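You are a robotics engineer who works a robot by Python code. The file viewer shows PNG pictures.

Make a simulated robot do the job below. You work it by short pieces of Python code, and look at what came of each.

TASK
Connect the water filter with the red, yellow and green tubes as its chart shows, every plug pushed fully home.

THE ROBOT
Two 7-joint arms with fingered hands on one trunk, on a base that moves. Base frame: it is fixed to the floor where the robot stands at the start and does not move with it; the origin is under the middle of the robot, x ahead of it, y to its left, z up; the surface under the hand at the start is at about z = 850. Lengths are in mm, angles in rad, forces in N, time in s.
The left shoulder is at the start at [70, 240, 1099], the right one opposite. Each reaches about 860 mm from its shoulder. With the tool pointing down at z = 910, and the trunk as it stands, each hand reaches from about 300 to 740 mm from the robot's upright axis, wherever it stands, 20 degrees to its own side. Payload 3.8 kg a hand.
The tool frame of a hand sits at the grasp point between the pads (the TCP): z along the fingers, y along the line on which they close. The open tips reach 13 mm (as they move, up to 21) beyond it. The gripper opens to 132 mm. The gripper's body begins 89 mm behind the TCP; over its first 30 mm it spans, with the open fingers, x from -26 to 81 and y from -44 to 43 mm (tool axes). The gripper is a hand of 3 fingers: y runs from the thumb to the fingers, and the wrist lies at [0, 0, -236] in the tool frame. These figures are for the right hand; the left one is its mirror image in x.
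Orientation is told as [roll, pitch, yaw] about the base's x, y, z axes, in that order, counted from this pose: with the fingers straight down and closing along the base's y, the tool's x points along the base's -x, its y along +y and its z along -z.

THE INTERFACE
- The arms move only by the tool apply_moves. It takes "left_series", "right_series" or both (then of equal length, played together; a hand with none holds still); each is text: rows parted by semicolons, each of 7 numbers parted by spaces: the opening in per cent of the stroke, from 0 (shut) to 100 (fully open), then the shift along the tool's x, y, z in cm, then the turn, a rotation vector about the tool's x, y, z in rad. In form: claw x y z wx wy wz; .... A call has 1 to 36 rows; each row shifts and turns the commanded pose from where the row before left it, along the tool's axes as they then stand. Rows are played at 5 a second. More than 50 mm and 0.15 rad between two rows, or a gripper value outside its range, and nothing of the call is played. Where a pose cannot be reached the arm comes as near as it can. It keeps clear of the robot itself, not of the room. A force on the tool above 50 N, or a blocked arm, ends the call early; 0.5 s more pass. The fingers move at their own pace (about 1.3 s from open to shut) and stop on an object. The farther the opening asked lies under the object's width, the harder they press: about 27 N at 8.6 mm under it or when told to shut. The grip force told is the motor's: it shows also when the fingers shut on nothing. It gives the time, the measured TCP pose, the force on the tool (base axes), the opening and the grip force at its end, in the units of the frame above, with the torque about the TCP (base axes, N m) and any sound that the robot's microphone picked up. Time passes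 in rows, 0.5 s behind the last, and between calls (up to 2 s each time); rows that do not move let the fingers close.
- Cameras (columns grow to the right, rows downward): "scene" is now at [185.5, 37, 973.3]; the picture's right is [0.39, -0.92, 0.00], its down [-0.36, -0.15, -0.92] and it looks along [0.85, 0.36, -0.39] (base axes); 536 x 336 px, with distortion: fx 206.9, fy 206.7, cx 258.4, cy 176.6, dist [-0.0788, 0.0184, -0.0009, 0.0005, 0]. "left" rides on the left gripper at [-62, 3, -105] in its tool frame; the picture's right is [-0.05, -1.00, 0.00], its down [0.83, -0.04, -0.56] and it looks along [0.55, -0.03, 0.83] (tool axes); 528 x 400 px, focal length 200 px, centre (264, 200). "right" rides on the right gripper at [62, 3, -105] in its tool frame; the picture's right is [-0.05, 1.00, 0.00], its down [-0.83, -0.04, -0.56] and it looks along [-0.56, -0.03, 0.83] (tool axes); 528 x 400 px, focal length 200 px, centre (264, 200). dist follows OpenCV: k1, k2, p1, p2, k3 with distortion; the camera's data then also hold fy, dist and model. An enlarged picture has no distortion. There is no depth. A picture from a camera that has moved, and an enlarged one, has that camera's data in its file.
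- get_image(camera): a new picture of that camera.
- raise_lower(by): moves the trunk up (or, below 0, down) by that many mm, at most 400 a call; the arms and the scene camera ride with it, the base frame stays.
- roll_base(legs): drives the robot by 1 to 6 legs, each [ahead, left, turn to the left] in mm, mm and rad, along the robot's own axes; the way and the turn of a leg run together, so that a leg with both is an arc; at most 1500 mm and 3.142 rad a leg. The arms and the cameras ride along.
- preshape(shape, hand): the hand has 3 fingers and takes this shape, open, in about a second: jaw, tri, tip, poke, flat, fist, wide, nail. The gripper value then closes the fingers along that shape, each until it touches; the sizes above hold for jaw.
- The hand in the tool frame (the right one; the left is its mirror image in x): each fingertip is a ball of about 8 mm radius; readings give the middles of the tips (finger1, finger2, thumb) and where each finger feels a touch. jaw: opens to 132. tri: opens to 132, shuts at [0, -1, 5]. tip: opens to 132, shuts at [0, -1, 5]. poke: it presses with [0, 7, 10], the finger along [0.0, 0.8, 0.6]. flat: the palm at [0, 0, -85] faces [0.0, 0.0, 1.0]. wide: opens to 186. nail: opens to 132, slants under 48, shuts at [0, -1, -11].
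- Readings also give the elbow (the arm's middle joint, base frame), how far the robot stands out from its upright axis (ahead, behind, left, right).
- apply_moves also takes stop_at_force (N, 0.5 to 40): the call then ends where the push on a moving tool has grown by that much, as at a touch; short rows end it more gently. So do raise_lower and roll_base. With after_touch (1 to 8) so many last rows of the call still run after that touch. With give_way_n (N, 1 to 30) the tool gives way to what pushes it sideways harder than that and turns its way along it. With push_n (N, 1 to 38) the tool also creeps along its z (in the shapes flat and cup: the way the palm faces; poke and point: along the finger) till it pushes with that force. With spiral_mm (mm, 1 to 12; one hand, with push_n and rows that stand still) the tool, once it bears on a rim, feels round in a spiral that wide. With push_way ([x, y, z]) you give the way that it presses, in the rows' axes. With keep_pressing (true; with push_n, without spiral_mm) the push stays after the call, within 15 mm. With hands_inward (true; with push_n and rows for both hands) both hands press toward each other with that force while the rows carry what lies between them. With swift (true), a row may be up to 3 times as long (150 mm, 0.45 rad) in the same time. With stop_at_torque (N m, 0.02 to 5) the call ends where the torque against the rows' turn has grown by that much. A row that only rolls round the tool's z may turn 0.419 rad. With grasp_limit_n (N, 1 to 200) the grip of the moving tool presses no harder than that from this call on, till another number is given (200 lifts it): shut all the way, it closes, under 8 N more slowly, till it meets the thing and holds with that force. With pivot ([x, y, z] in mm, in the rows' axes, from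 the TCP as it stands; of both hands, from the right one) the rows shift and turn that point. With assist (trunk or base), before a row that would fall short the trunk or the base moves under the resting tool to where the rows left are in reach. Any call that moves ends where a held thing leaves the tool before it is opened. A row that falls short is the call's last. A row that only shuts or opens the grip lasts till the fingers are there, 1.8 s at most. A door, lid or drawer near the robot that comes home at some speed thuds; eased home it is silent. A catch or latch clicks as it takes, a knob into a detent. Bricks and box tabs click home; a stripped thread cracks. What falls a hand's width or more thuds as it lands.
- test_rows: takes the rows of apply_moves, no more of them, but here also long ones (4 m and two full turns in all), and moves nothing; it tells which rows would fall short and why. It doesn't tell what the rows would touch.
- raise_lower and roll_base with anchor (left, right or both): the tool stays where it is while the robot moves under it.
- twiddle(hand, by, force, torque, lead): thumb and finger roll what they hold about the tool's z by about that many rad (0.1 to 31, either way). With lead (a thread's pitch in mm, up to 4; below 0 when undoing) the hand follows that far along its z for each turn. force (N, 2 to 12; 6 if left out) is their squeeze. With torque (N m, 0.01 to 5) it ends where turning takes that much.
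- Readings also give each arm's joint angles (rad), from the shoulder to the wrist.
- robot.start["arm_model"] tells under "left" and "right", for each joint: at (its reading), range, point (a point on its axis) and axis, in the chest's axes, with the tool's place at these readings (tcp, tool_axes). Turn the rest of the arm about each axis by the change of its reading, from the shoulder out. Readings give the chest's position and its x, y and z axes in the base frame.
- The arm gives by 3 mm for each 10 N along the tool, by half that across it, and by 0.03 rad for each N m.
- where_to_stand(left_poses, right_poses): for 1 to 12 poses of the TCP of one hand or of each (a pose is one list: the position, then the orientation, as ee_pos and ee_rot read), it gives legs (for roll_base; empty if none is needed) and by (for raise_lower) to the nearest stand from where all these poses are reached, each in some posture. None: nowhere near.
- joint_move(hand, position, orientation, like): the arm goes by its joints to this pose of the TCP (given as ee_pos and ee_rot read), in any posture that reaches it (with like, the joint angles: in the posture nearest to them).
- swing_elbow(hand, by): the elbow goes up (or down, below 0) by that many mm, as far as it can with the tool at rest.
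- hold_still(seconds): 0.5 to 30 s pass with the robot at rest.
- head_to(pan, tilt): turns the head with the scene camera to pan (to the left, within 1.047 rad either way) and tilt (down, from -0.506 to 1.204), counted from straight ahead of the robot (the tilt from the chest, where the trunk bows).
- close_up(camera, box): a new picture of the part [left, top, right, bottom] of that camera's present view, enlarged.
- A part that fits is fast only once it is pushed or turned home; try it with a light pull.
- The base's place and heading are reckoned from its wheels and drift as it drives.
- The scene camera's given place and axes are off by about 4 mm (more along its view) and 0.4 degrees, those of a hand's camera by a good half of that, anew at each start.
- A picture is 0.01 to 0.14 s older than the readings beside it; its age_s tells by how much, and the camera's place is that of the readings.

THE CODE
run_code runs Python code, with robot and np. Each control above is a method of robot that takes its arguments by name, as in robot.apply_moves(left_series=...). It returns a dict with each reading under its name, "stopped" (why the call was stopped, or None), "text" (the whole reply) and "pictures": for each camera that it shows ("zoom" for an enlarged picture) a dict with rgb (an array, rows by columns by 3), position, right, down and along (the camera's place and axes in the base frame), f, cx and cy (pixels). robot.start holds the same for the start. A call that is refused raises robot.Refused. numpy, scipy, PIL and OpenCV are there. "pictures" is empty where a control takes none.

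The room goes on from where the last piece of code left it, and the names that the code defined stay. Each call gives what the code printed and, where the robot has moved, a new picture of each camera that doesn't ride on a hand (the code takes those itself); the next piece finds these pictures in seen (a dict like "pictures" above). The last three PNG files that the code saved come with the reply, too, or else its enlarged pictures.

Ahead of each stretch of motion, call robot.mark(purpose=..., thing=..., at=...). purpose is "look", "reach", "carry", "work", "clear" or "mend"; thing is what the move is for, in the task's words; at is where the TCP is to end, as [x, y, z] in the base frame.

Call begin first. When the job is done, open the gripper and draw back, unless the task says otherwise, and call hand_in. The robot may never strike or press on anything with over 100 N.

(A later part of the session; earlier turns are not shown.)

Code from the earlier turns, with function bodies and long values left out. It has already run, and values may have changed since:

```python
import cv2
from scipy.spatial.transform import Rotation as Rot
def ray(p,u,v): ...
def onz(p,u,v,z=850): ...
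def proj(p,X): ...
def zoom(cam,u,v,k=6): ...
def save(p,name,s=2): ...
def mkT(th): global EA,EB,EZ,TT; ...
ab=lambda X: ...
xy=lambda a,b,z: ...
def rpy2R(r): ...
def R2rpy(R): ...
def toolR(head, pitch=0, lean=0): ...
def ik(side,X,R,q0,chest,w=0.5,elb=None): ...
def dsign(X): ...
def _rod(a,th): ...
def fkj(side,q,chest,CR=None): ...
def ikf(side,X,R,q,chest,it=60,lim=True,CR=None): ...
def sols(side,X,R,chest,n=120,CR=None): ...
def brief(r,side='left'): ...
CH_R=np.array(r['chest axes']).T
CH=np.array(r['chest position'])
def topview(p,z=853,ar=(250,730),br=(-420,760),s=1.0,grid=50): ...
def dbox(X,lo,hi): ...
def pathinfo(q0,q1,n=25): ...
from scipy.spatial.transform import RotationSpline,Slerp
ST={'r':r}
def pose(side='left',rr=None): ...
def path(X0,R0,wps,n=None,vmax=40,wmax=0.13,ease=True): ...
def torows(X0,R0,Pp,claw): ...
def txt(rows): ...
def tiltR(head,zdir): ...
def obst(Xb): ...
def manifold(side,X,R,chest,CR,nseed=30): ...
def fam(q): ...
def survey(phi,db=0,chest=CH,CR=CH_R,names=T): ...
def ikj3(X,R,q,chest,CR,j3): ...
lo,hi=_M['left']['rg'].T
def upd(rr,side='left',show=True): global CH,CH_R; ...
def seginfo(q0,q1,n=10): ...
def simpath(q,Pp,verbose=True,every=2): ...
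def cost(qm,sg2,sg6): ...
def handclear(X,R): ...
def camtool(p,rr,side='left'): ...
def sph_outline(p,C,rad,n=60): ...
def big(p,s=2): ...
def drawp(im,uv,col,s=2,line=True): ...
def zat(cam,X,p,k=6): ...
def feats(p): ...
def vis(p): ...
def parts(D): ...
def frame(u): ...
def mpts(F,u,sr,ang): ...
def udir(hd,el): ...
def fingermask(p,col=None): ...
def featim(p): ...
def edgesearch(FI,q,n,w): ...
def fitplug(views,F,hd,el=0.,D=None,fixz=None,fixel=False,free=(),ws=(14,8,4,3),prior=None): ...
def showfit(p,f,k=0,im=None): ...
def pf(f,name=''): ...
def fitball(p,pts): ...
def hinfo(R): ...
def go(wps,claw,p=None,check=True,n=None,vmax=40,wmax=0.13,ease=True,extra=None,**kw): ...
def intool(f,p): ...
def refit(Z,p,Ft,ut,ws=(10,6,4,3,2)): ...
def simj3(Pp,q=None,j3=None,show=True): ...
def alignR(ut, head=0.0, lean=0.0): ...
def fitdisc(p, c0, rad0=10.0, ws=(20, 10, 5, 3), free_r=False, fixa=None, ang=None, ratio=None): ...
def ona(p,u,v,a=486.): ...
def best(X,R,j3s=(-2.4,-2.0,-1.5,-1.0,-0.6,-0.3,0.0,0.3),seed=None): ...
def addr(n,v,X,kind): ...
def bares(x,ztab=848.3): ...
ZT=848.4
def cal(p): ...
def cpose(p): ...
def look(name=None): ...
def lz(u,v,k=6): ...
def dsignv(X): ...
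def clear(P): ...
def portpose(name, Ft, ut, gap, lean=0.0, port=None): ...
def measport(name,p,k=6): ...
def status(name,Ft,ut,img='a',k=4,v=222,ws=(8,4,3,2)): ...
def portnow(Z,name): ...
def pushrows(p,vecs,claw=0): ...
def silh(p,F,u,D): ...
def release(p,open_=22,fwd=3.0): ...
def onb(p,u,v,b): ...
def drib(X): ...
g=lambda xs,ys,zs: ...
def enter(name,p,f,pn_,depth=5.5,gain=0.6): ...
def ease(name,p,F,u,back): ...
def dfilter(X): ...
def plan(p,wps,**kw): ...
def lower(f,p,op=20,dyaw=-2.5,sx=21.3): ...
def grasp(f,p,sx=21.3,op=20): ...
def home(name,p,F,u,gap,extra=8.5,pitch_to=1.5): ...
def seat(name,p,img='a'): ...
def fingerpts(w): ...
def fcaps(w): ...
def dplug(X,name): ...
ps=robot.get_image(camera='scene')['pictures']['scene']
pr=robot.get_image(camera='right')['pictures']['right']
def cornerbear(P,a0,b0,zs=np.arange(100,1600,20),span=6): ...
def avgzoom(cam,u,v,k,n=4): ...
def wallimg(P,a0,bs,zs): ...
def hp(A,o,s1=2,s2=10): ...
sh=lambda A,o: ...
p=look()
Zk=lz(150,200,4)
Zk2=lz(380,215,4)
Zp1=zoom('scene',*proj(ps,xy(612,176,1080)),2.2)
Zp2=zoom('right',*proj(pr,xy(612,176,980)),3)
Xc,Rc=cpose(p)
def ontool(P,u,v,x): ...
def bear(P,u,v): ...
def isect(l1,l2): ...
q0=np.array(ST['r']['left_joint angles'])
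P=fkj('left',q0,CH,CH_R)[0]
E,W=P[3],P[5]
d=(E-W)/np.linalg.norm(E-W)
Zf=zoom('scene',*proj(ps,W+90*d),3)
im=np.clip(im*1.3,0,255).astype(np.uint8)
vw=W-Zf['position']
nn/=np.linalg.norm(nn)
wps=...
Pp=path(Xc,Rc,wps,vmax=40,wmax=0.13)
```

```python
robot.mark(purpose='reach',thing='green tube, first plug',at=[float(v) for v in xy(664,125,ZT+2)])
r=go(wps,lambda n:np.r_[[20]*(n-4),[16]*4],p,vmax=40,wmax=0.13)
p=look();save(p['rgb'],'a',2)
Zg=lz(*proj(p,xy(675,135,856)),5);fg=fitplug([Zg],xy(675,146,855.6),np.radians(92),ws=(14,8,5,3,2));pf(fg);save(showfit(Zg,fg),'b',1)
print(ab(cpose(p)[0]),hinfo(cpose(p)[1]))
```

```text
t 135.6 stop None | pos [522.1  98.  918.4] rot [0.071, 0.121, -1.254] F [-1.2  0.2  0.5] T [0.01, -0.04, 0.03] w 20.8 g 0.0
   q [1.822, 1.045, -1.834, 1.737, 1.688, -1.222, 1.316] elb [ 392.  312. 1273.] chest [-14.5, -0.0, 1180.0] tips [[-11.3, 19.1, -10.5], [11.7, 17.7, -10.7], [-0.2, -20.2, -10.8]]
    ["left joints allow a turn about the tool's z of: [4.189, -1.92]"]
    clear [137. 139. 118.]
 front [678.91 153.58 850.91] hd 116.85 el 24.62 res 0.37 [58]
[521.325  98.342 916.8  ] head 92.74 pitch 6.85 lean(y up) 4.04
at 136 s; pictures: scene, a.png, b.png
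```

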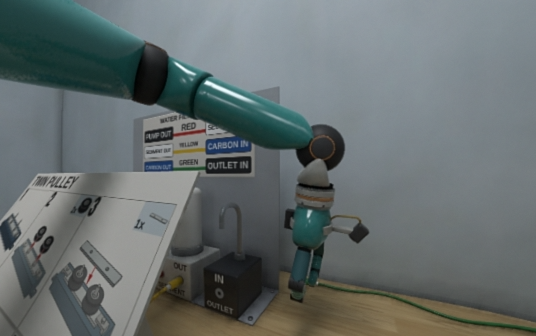

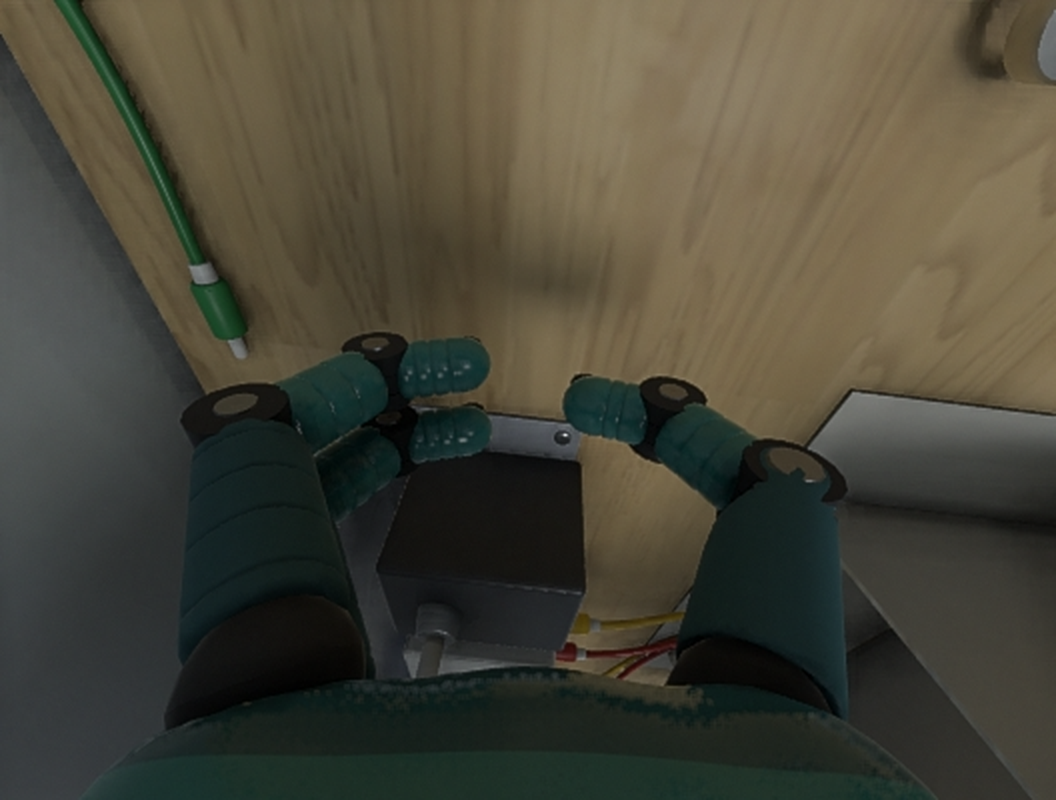

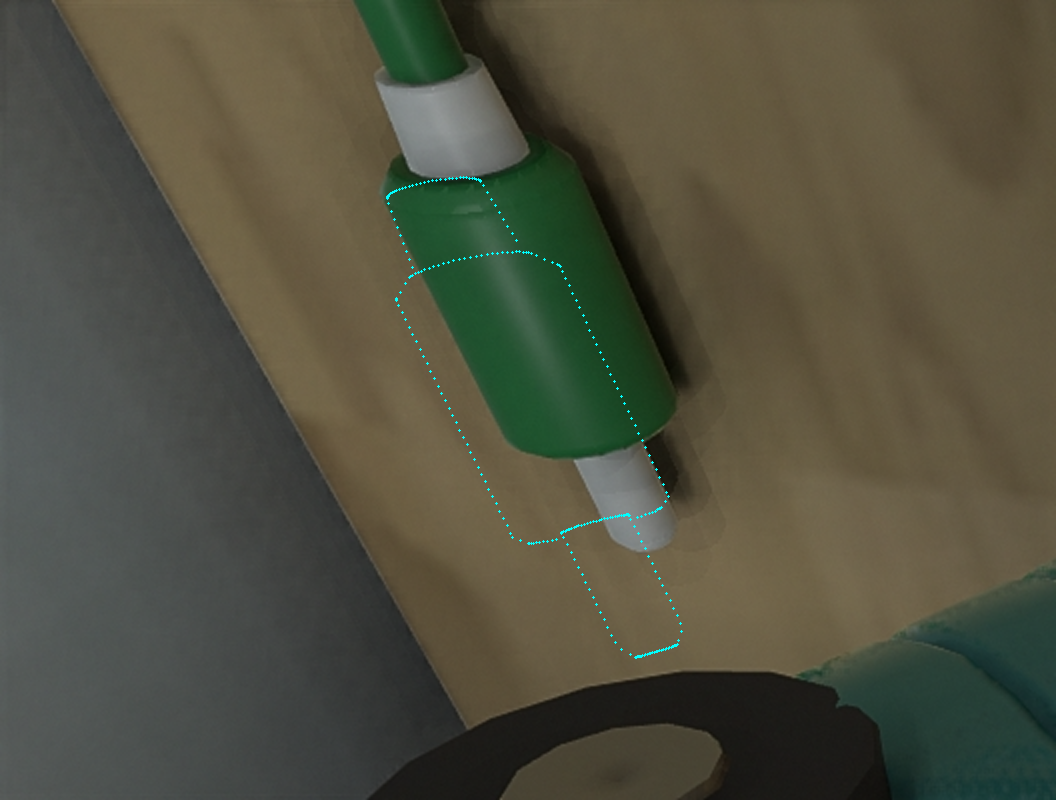

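```python
F0=onz(Zg,595/2,410/2,ZT+7.15);B0=onz(Zg,475/2,170/2,ZT+7.15);print(ab(F0),ab(B0))
fg=fitplug([Zg],F0,np.radians(92),ws=(20,10,5,3,2),fixz=ZT+7.15,fixel=True);pf(fg)
fg2=fitplug([Zg],fg['F'],fg['hd'],ws=(5,3,2));pf(fg2);save(showfit(Zg,fg),'b',1)
print('table edge',ab(onz(Zg,55/2,2/2,ZT)),ab(onz(Zg,465/2,725/2,ZT)))
Zb=lz(250,215,3);save(np.clip(Zb['rgb']*1.5,0,255).astype(np.uint8),'a',2)
print('tube',[ab(onz(p,u_/2,v_/2,ZT+3)).round() for u_,v_ in ((190,240),(160,170),(120,95),(90,40),(68,2))])
```

```text
[668.888 135.602 855.55 ] [670.069 110.678 855.55 ]
 front [669.6  137.07 855.55] hd 90.90 el -0.01 res 0.18 [243]
 front [668.21 135.86 857.01] hd 89.90 el -1.10 res 0.22 [244]
table edge [709.803 102.705 848.4  ] [709.575 188.393 848.4  ]
tube [array([673.,  93., 851.]), array([673.,  66., 851.]), array([675.,  43., 851.]), array([677.,  29., 851.]), array([678.,  20., 851.])]
at 136 s; pictures: b.png, a.png
```

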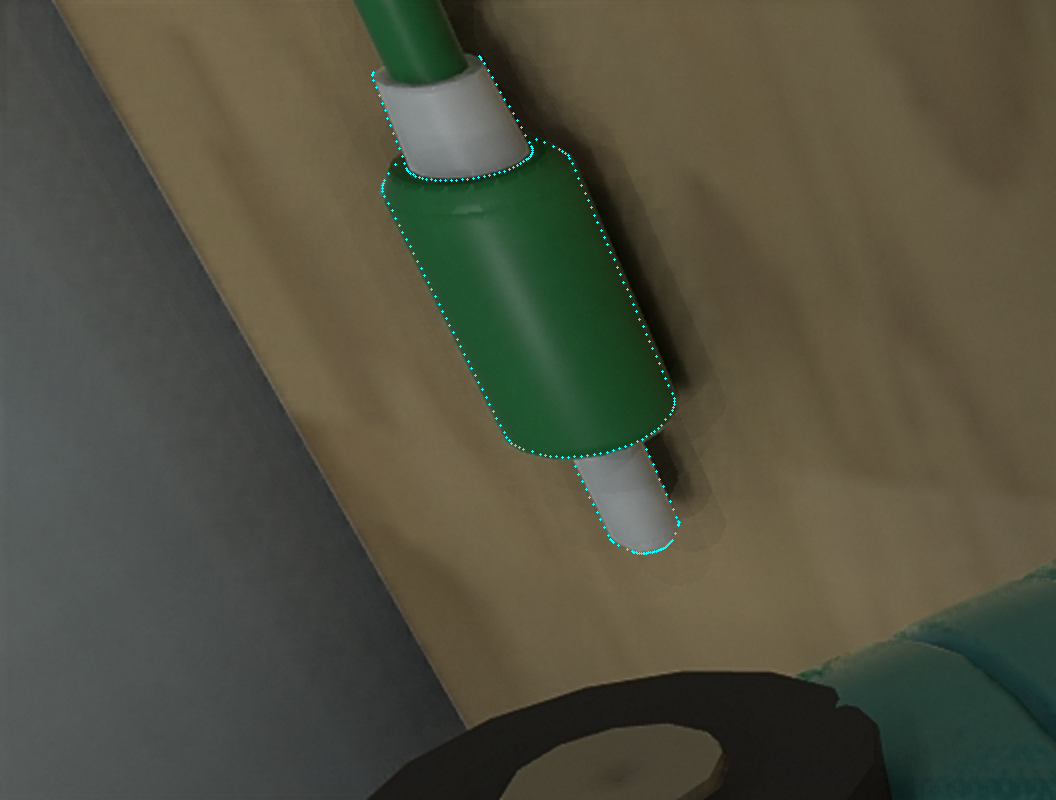

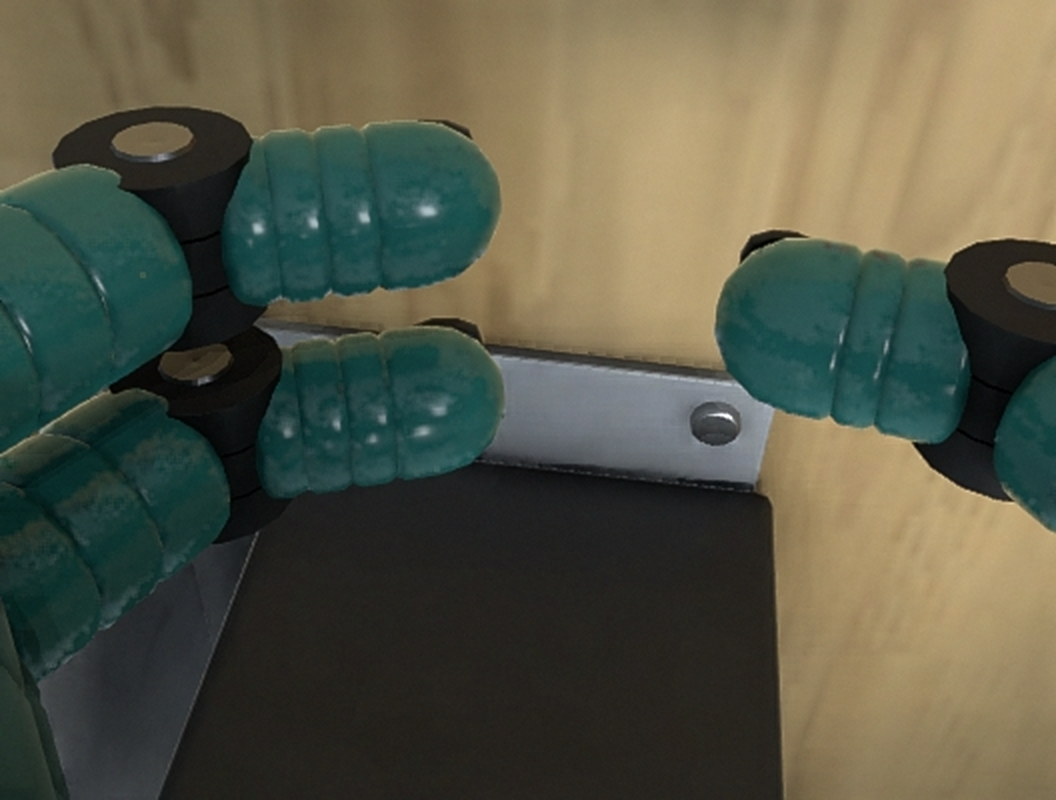

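```python
print('plate edge',[ab(onz(Zb,u_/2,v_/2,ZT+3)).round(1) for u_,v_ in ((270,325),(500,350),(720,379))])
WALL=729.0
def scoop(f,pit=4.,sx=21.3,op_y=18.5):
    hd=np.degrees(f['hd'])-2.0;u=udir(f['hd'],0);mid=f['F']-sx*u;side=np.cross(-EZ,u) # toward the wall
    out=[]
    for ln,off,zth in ((-12,17.8,30),(-12,17.8,3.0),(-7,14.2,2.0),(-3,10.5,1.5),(0,6.5,1.0)):
        R=toolR(hd,pit,ln);ft=R@np.array([0,op_y,-10.8]);th=R@np.array([0,-20.3,-10.8]);rf=R@np.array([-12,op_y,-10.8])
        X=mid+off*side-ft;X[2]=ZT+10.8+zth-min(th[2],rf[2])-0.0
        out.append((X,R))
    return out
def wallgap(X,R,w=21):
    s=(w-25.1)/2;K=np.array([[x,55.5+s,-50] for x in (-21,21)]);Pm=np.array([[x,46,z] for x in (-28,28) for z in (-95,-130)])
    return min(WALL-((X+K@R.T)@EA).max()-9.3,WALL-((X+Pm@R.T)@EA).max())
SC=scoop(fg)
for X,R in SC:print(ab(X).round(1),hinfo(R),'wall',round(wallgap(X,R),1),[simj3([(X,R)],j3=j,show=False)[1].round()[1] for j in (-1.8,-2.1,-2.4)])
Xc,Rc=cpose(p);qq=np.array(ST['r']['left_joint angles'])
for j in (-1.83,-2.1,-2.3,-2.45):print(j,ikj3(Xc,Rc,qq,CH,CH_R,j)[2][3].round())
```

```text
plate edge [array([583.5, 175.1, 851.4]), array([539.8, 174.5, 851.4]), array([497.9, 175.3, 851.4])]
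[671.9 117.1 882.9] head 89.74 pitch 3.91 lean(y up) 12.00 wall 5.9 [np.float64(51.0), np.float64(55.0), np.float64(61.0)]
[671.9 117.1 855.9] head 89.74 pitch 3.91 lean(y up) 12.00 wall 5.9 [np.float64(52.0), np.float64(56.0), np.float64(62.0)]
[667.1 117.1 853. ] head 89.39 pitch 3.97 lean(y up) 7.00 wall 5.5 [np.float64(47.0), np.float64(51.0), np.float64(58.0)]
[662.5 117.  851. ] head 89.11 pitch 3.99 lean(y up) 3.00 wall 6.1 [np.float64(45.0), np.float64(50.0), np.float64(56.0)]
[658.  117.  850.3] head 88.90 pitch 4.00 lean(y up) 0.00 wall 8.0 [np.float64(44.0), np.float64(49.0), np.float64(55.0)]
-1.83 [ 292.  408. 1273.]
-2.1 [ 294.  381. 1312.]
-2.3 [ 295.  353. 1340.]
-2.45 [ 296.  326. 1359.]
at 136 s; pictures: none, as the robot has not moved
```

```python
r=upd(robot.swing_elbow(hand='left',by=70))
p=look();X1,R1_=SC[0]
wps=[(xy(610,104,900),toolR(91,6,-9)),(X1+xy(-3,-2,0),toolR(89.5,5,-12))]
q,mc=plan(p,wps,vmax=32)
assert r['left_joint angles'][2]<-2.2 and mc[1]>52
r=go(wps,16,p,vmax=32)
p=look();Zg=lz(*proj(p,fg['F']-12*fg['u']),4.5);fg2=fitplug([Zg],fg['F'],fg['hd'],ws=(20,10,5,3,2));pf(fg2);save(showfit(Zg,fg2),'b',1)
print(ab(cpose(p)[0]),hinfo(cpose(p)[1]),'wall',wallgap(*cpose(p)));save(np.clip(p['rgb']*1.3,0,255).astype(np.uint8),'a',2)
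Zp2=zoom('right',*proj(pr,xy(660,120,960)),3);save(Zp2['rgb'][::-1,::-1],'c',2)
```

```text
t 136.9 stop None | pos [521.8  98.  917.9] rot [0.073, 0.121, -1.256] F [0.6 0.4 0.4] T [-0.01, -0.01, 0.0] w 20.8 g 0.0
   q [2.133, 0.901, -2.309, 1.731, 1.963, -0.911, 1.229] elb [ 377.  260. 1340.] chest [-14.2, 0.1, 1179.8] tips [[-11.3, 19.1, -10.5], [11.7, 17.7, -10.7], [-0.2, -20.2, -10.8]]
    clear [179. 146. 118.]
7 rows; rib 178.0 filter [92. 91. 88. 83. 77. 73. 72.]
sim: end q [ 1.91  0.76 -2.31  1.16  2.1  -0.85  0.81] err 0.0 clear [132.  66.  75.] hand 45 margin 0.26
t 138.8 stop None | pos [671.  114.6 881. ] rot [0.206, 0.087, -1.294] F [ 0.  -0.3  0.2] T [-0.02, -0.04, 0.01] w 20.8 g 0.1
   q [1.82, 0.817, -2.101, 1.143, 1.911, -0.955, 0.862] elb [ 409.  250. 1249.] chest [-12.7, 0.2, 1180.8] tips [[-11.3, 19.1, -10.5], [11.7, 17.7, -10.7], [-0.2, -20.2, -10.8]]
    ["left joints allow a turn about the tool's z of: [3.84, -2.269]"]
    clear [119.  60.  82.]
 front [670.6  135.61 857.68] hd 90.88 el -1.36 res 0.32 [233]
[670.724 113.498 880.942] head 90.62 pitch 4.97 lean(y up) 11.68 wall 6.525834374172472
at 139 s; pictures: scene, b.png, a.png, c.png
```

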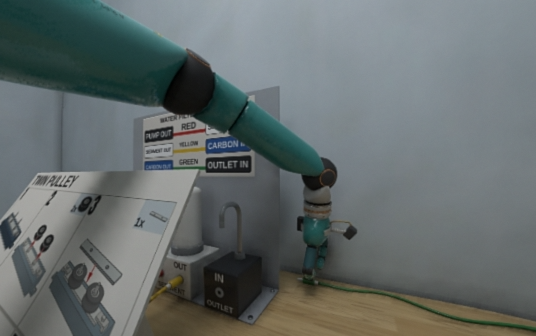

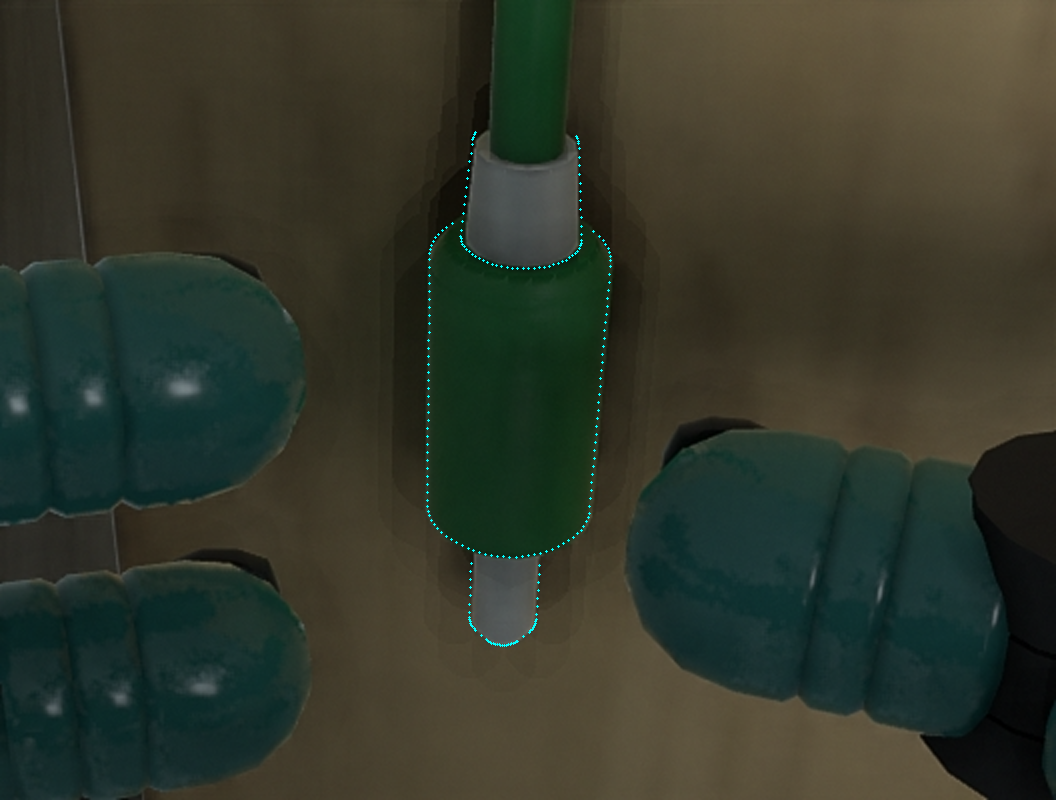

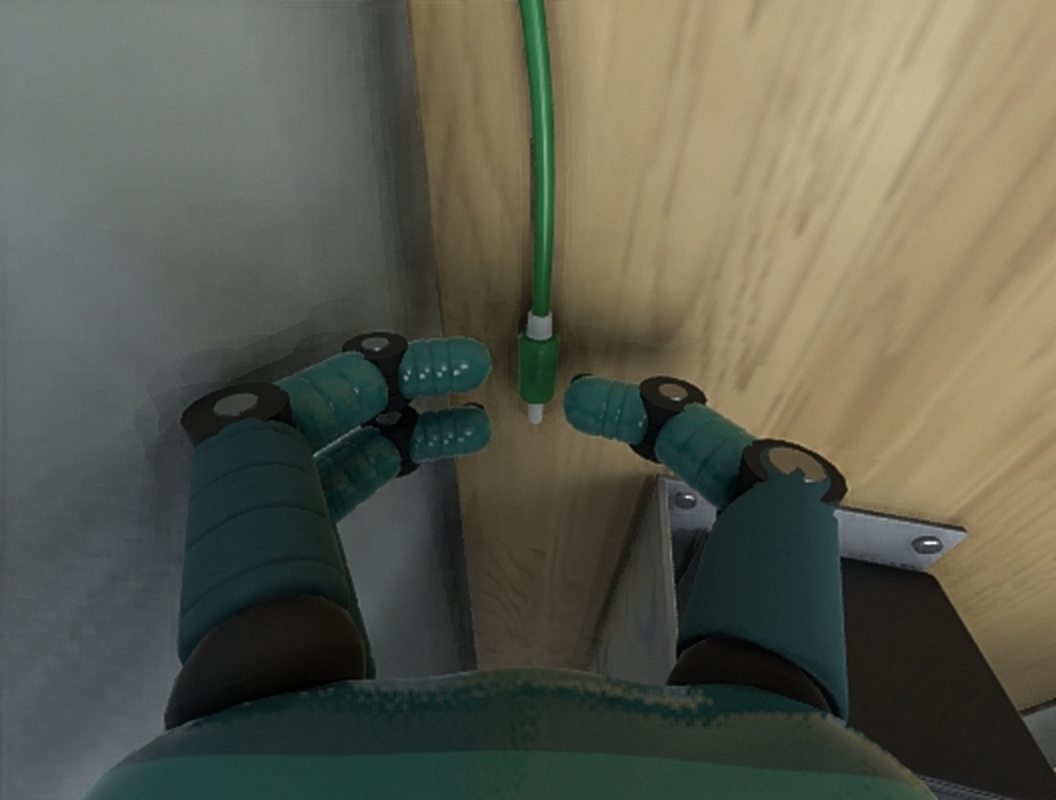

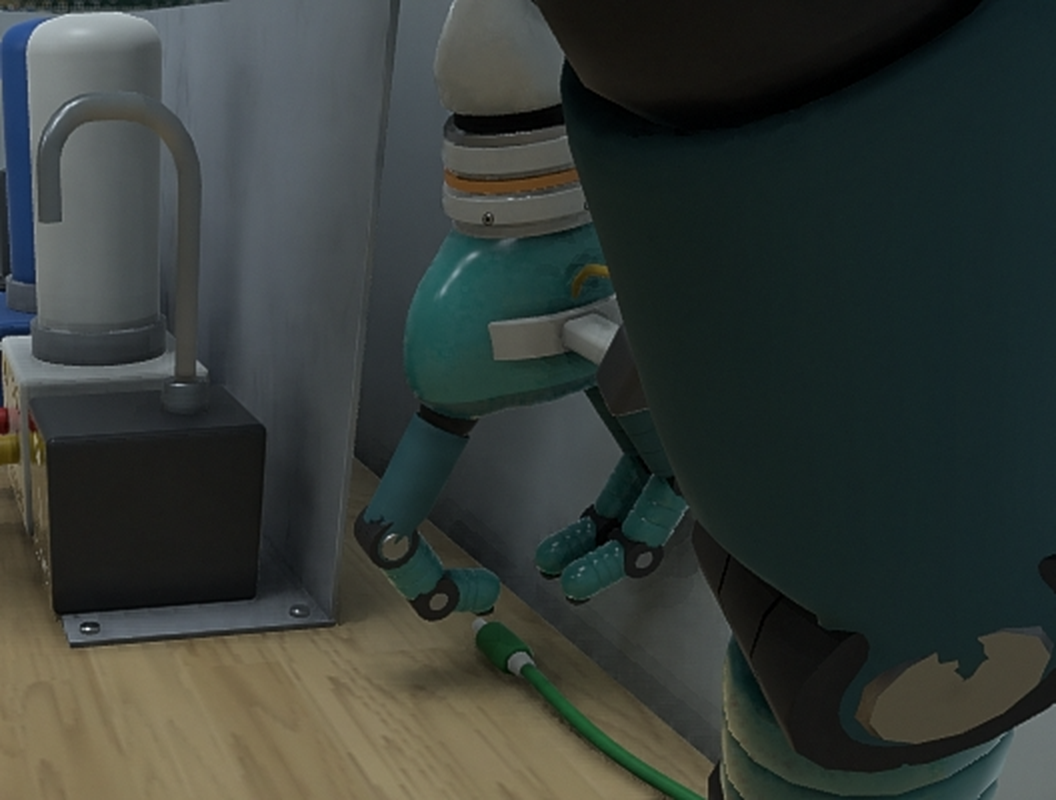

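```python
Zc_=lz(335,245,6);save(np.clip(Zc_['rgb']*1.5,0,255).astype(np.uint8),'a',2)
print(ab(onz(p,661/2,477/2,ZT+3)),ab(onz(p,966/2,529/2,ZT+3)))
def obst(Xb):
    X=np.atleast_2d(Xb)@TT.T
    return np.stack([dsignv(X),dbox(X,[607,175,850],[613,730,1312])],1)
fg3=dict(fg2);fg3['F']=xy(670.6,136.0,856.6);fg3['hd']=np.radians(90.9)
for pit in (4,5,6):
    SC=scoop(fg3,pit=pit)
    X,R=SC[-1];print(pit,ab(X).round(1),[simj3([(X,R)],j3=j,show=False)[1].round()[1] for j in (-1.9,-2.1,-2.4)])
```

```text
[611.807 176.004 851.4  ] [490.287 173.757 851.4  ]
4 [659.  115.9 850.3] [np.float64(41.0), np.float64(44.0), np.float64(51.0)]
5 [659.  116.1 850.5] [np.float64(44.0), np.float64(48.0), np.float64(54.0)]
6 [659.  116.3 850.7] [np.float64(47.0), np.float64(51.0), np.float64(58.0)]
at 139 s; pictures: a.png
```

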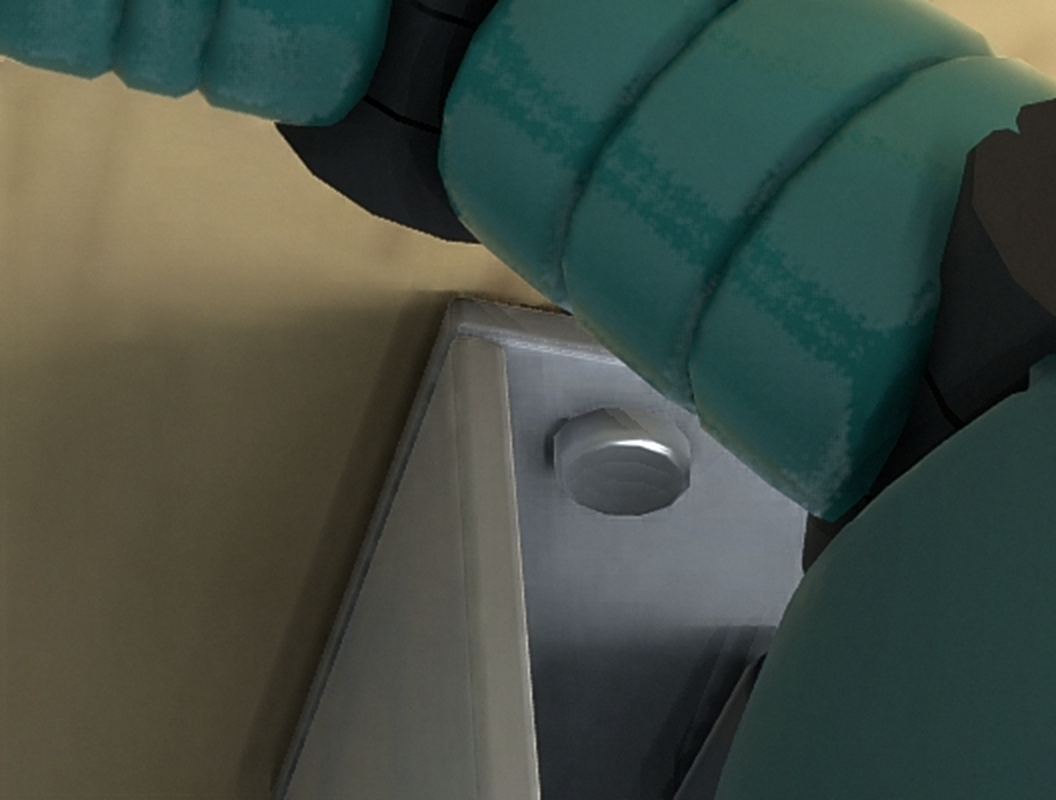

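```python
SC=scoop(fg3,pit=5)
wps=[(X+xy(0,0,0.6),R) for X,R in SC[1:]]
Xc,Rc=cpose(p);X1,R1_=wps[0]
Pp=[(Xc+(X1-Xc)*s,Slerp([0,1],Rot.from_matrix([Rc,R1_]))(s).as_matrix()) for s in (0.3,0.7)]+wps
rows=torows(Xc,Rc,Pp,16);print(rows.round(2))
r=upd(robot.apply_moves(left_series=txt(rows),stop_at_force=7))
p=look();Z=lz(266,205,4);Xc,Rc=cpose(p)
f=fitplug([Z],fg3['F']-8*EA,fg3['hd'],ws=(24,14,8,5,3,2));pf(f);F,u=intool(f,p);save(showfit(Z,f),'a',1)
print(ab(Xc),hinfo(Rc),'wall',wallgap(Xc,Rc))
```

```text
[[16.    0.02 -0.09  0.74 -0.   -0.    0.  ]
 [16.    0.02 -0.12  0.98 -0.   -0.    0.  ]
 [16.    0.02 -0.09  0.74 -0.   -0.    0.  ]
 [16.   -0.03 -0.53  0.18  0.09 -0.    0.01]
 [16.   -0.03 -0.48  0.14  0.07 -0.    0.01]
 [16.   -0.02 -0.46  0.03  0.05  0.    0.  ]]
t 140.9 stop None | pos [659.  117.6 853. ] rot [0.005, 0.086, -1.322] F [ 0.1 -0.3 -0.3] T [-0.01, 0.01, 0.01] w 20.8 g 0.0
   q [1.682, 0.717, -1.984, 0.853, 2.058, -1.168, 0.606] elb [ 415.  230. 1202.] chest [-12.7, 0.2, 1180.8] tips [[-11.3, 19.1, -10.5], [11.7, 17.7, -10.7], [-0.2, -20.2, -10.8]]
    ["left joints allow a turn about the tool's z of: [3.665, -2.443]"]
    clear [85. 45. 74.]
 front [662.26 135.37 858.13] hd 95.30 el -1.18 res 0.25 [182]
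  in tool: front [18.61  3.95 -4.41] yaw -6.49 pitch(up) -6.05
[657.979 117.29  852.109] head 88.88 pitch 4.94 lean(y up) 0.31 wall 8.231040691123848
at 141 s; pictures: scene, a.png
```

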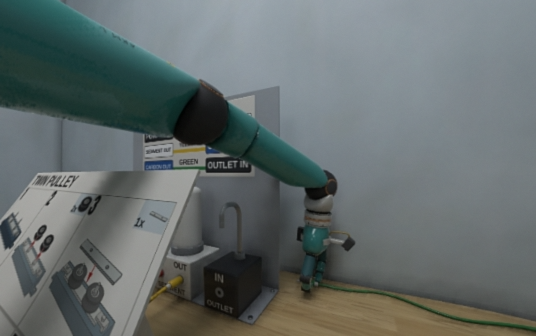

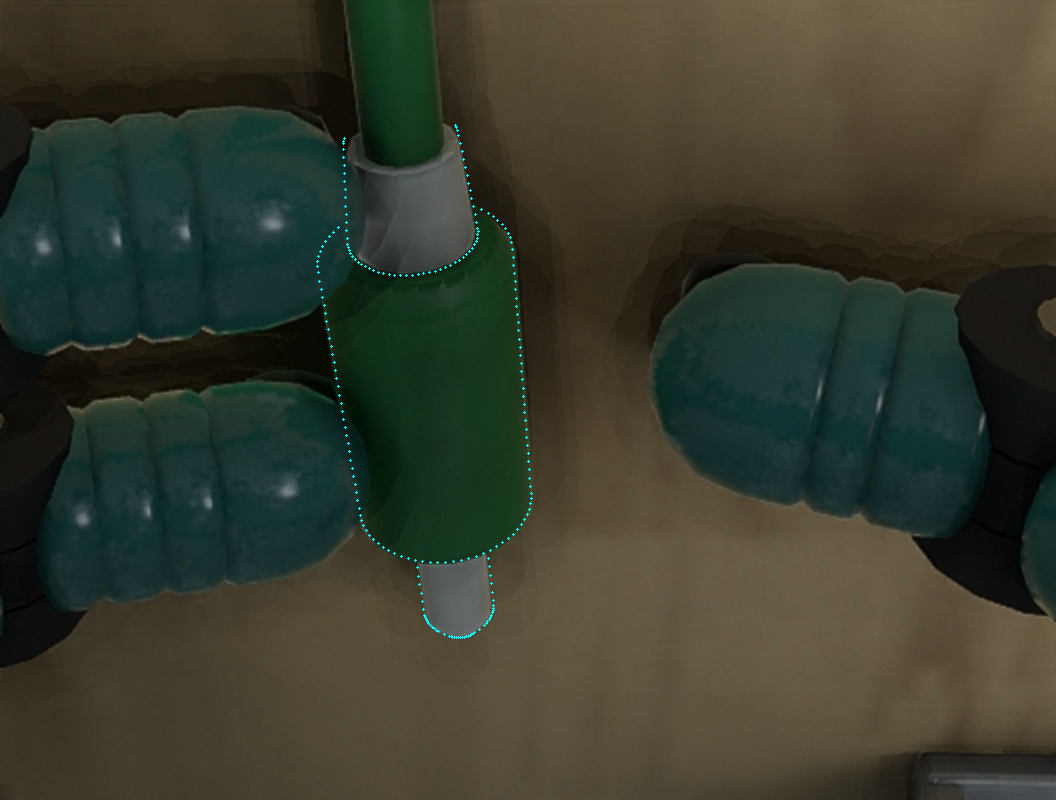

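```python
r=upd(robot.apply_moves(left_series='16 -0.27 0.15 0 0 0 0; 16 0 0 0 0 0 0; 16 0 0 0 0 0 0',push_n=4),show=False);print('pressed',ab(r['left_ee_pos']),r['left_contact_force'])
p=look();Z=lz(266,205,4);f,F,u=refit(Z,p,F+np.array([2.7,-1.5,-2]),u,ws=(14,8,5,3,2))
if 20.0<F[0]<23 and F[2]<-5.5:
    r=upd(robot.apply_moves(left_series='0 0 0 0 0 0 0;'*4+'0 0 0 0 0 0 0',push_n=4,grasp_limit_n=6))
    p=look();Z=lz(266,210,4.3)
    f,Ft,ut=refit(Z,p,np.array([F[0],-3,F[2]]),np.array([0.998,-0.06,0.06]),ws=(20,10,5,3,2))
print(ab(cpose(p)[0]),hinfo(cpose(p)[1]));save(showfit(Z,f),'a',1)
```

```text
pressed [661.156 116.052 848.1  ] [0.7, -0.2, 1.1]
 front [661.84 134.27 857.12] hd 95.62 el -1.29 res 0.30 [210]
  in tool: front [20.6   1.93 -8.65] yaw -6.86 pitch(up) -6.09
t 143.9 stop None | pos [659.9 114.7 846.1] rot [0.006, 0.086, -1.323] F [ 0.4 -0.6  4.2] T [-0.03, -0.01, 0.02] w 8.3 g 5.9
   q [1.667, 0.7, -1.979, 0.822, 2.056, -1.166, 0.595] elb [ 414.  227. 1194.] chest [-13.0, 0.1, 1180.8] tips [[-11.9, 7.6, -11.6], [11.4, 13.0, -11.1], [-0.6, -15.2, -11.8]]
    ['left_touch: [[-11.2, 7.4, -5.9], [10.8, 7.3, -9.5], [-0.9, -8.6, -9.2]]', "left joints allow a turn about the tool's z of: [3.665, -2.618]"]
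    clear [81. 46. 77.]
 front [658.93 134.43 857.83] hd 89.09 el -1.51 res 0.22 [161]
  in tool: front [ 20.52  -1.02 -10.04] yaw -0.22 pitch(up) -6.36
[659.641 114.815 846.096] head 88.91 pitch 4.85 lean(y up) 0.34
at 144 s; pictures: scene, a.png
```

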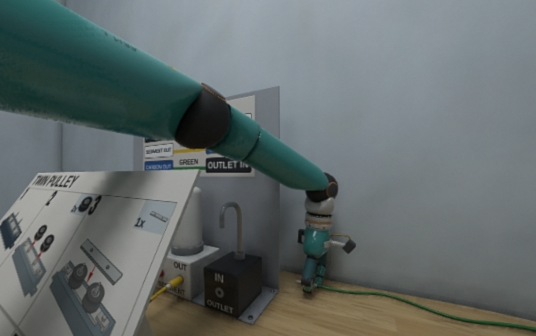

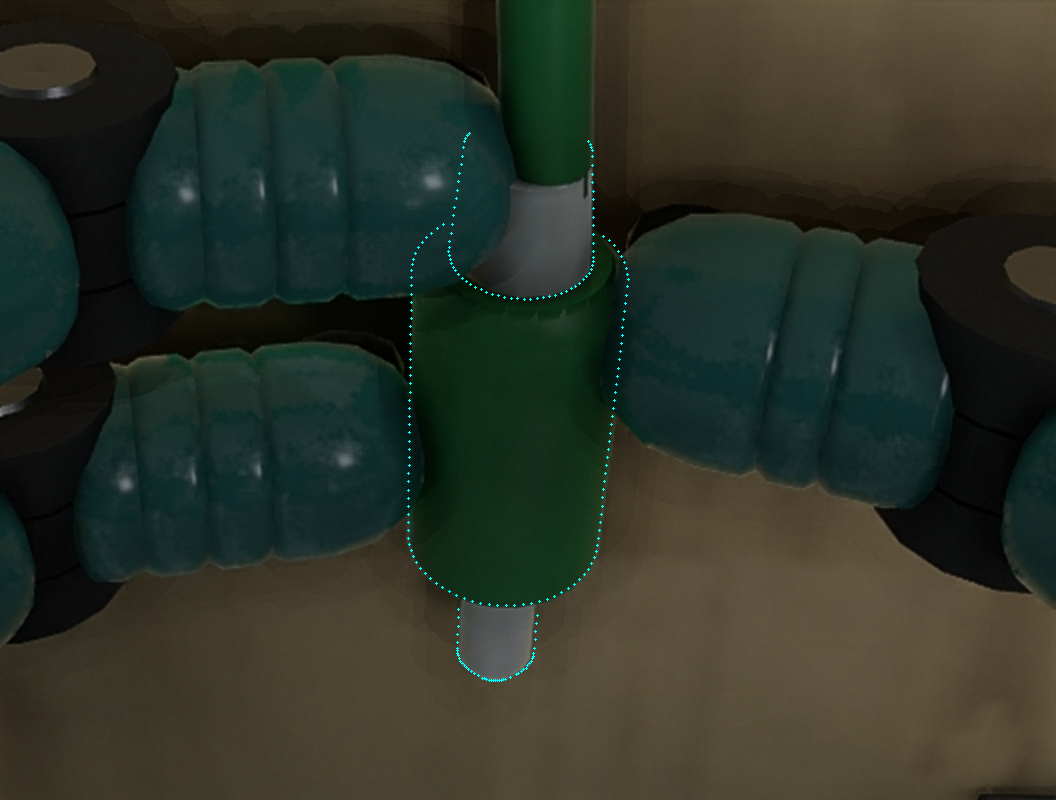

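```python
Xc,Rc=cpose(p)
wps=[(Xc+xy(-3,-3,13),toolR(89,5.5,0)),(xy(625,104,878),toolR(96,6,-2)),(xy(550,104,892),toolR(110,5,0)),(xy(475,128,905),toolR(120,3,0))]
q,mc=plan(p,wps,vmax=24,wmax=0.1)
Pp=path(Xc,Rc,wps,vmax=24,wmax=0.1);print([simj3([P_],show=False)[1].round()[1] for P_ in Pp[:6]])
print([(dfilter(X+fcaps(8)@R.T).min()-9).round() for X,R in Pp])
Xs,Rs=portpose('carbout',Ft,ut,24.3,lean=0);print(ab(Xs),hinfo(Rs));simj3([(xy(410,300,930),toolR(70)),(Xs,Rs)],j3=-2.2)
robot.mark(purpose='carry',thing='green tube, first plug to CARBON OUT',at=[float(v) for v in Xs])
r=go(wps,0,p,vmax=24,wmax=0.1)
p=look();Z=lz(266,210,4.3)
f,Ft,ut=refit(Z,p,Ft,ut,ws=(20,10,5,3,2));print(ab(cpose(p)[0]),hinfo(cpose(p)[1]));save(showfit(Z,f),'a',1)
save(p['rgb'],'b',2)
save(robot.get_image(camera='right')['pictures']['right']['rgb'][::-1,::-1],'c',2)
```

```text
11 rows; rib 140.0 filter [73. 77. 86. 87. 88. 72. 57. 48. 40. 35. 32.]
sim: end q [ 1.89  1.17 -1.98  1.91  1.77 -1.07  1.76] err 0.1 clear [84. 48. 73.] hand 42 margin 0.59
[np.float64(48.0), np.float64(52.0), np.float64(62.0), np.float64(71.0), np.float64(81.0), np.float64(91.0)]
[np.float64(86.0), np.float64(90.0), np.float64(95.0), np.float64(86.0), np.float64(81.0), np.float64(73.0), np.float64(62.0), np.float64(53.0), np.float64(46.0), np.float64(40.0), np.float64(37.0)]
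[436.92  491.409 880.427] head 0.22 pitch 6.36 lean(y up) -0.01
sim: end q [ 1.76  2.04 -2.2   1.82  1.72 -0.88 -1.29] err 0.0 clear [200.  47.  89.] hand 70 margin 0.3
t 146.7 stop None | pos [476.6 128.4 905. ] rot [-0.001, 0.055, -0.782] F [0.3 0.  0.3] T [-0.01, 0.0, 0.01] w 7.3 g 6.2
   q [2.0, 1.129, -2.14, 1.895, 1.852, -0.983, 1.726] elb [ 370.  336. 1314.] chest [-13.0, 0.1, 1181.1] tips [[-12.8, 8.0, -9.8], [11.4, 13.0, -11.1], [-0.2, -14.0, -11.8]]
    ['left_touch: [[-4.6, 5.2, -10.2], [10.1, 6.6, -10.3], [0.5, -7.2, -9.8]]', "left joints allow a turn about the tool's z of: [4.712, -1.396]"]
    clear [166. 137. 137.]
 front [463.49 145.59 912.09] hd 120.55 el -1.54 res 0.31 [161]
  in tool: front [22.57 -1.   -7.5 ] yaw -0.56 pitch(up) -4.61
[475.404 126.904 903.382] head 119.98 pitch 3.07 lean(y up) -0.18
at 147 s; pictures: scene, a.png, b.png, c.png
```

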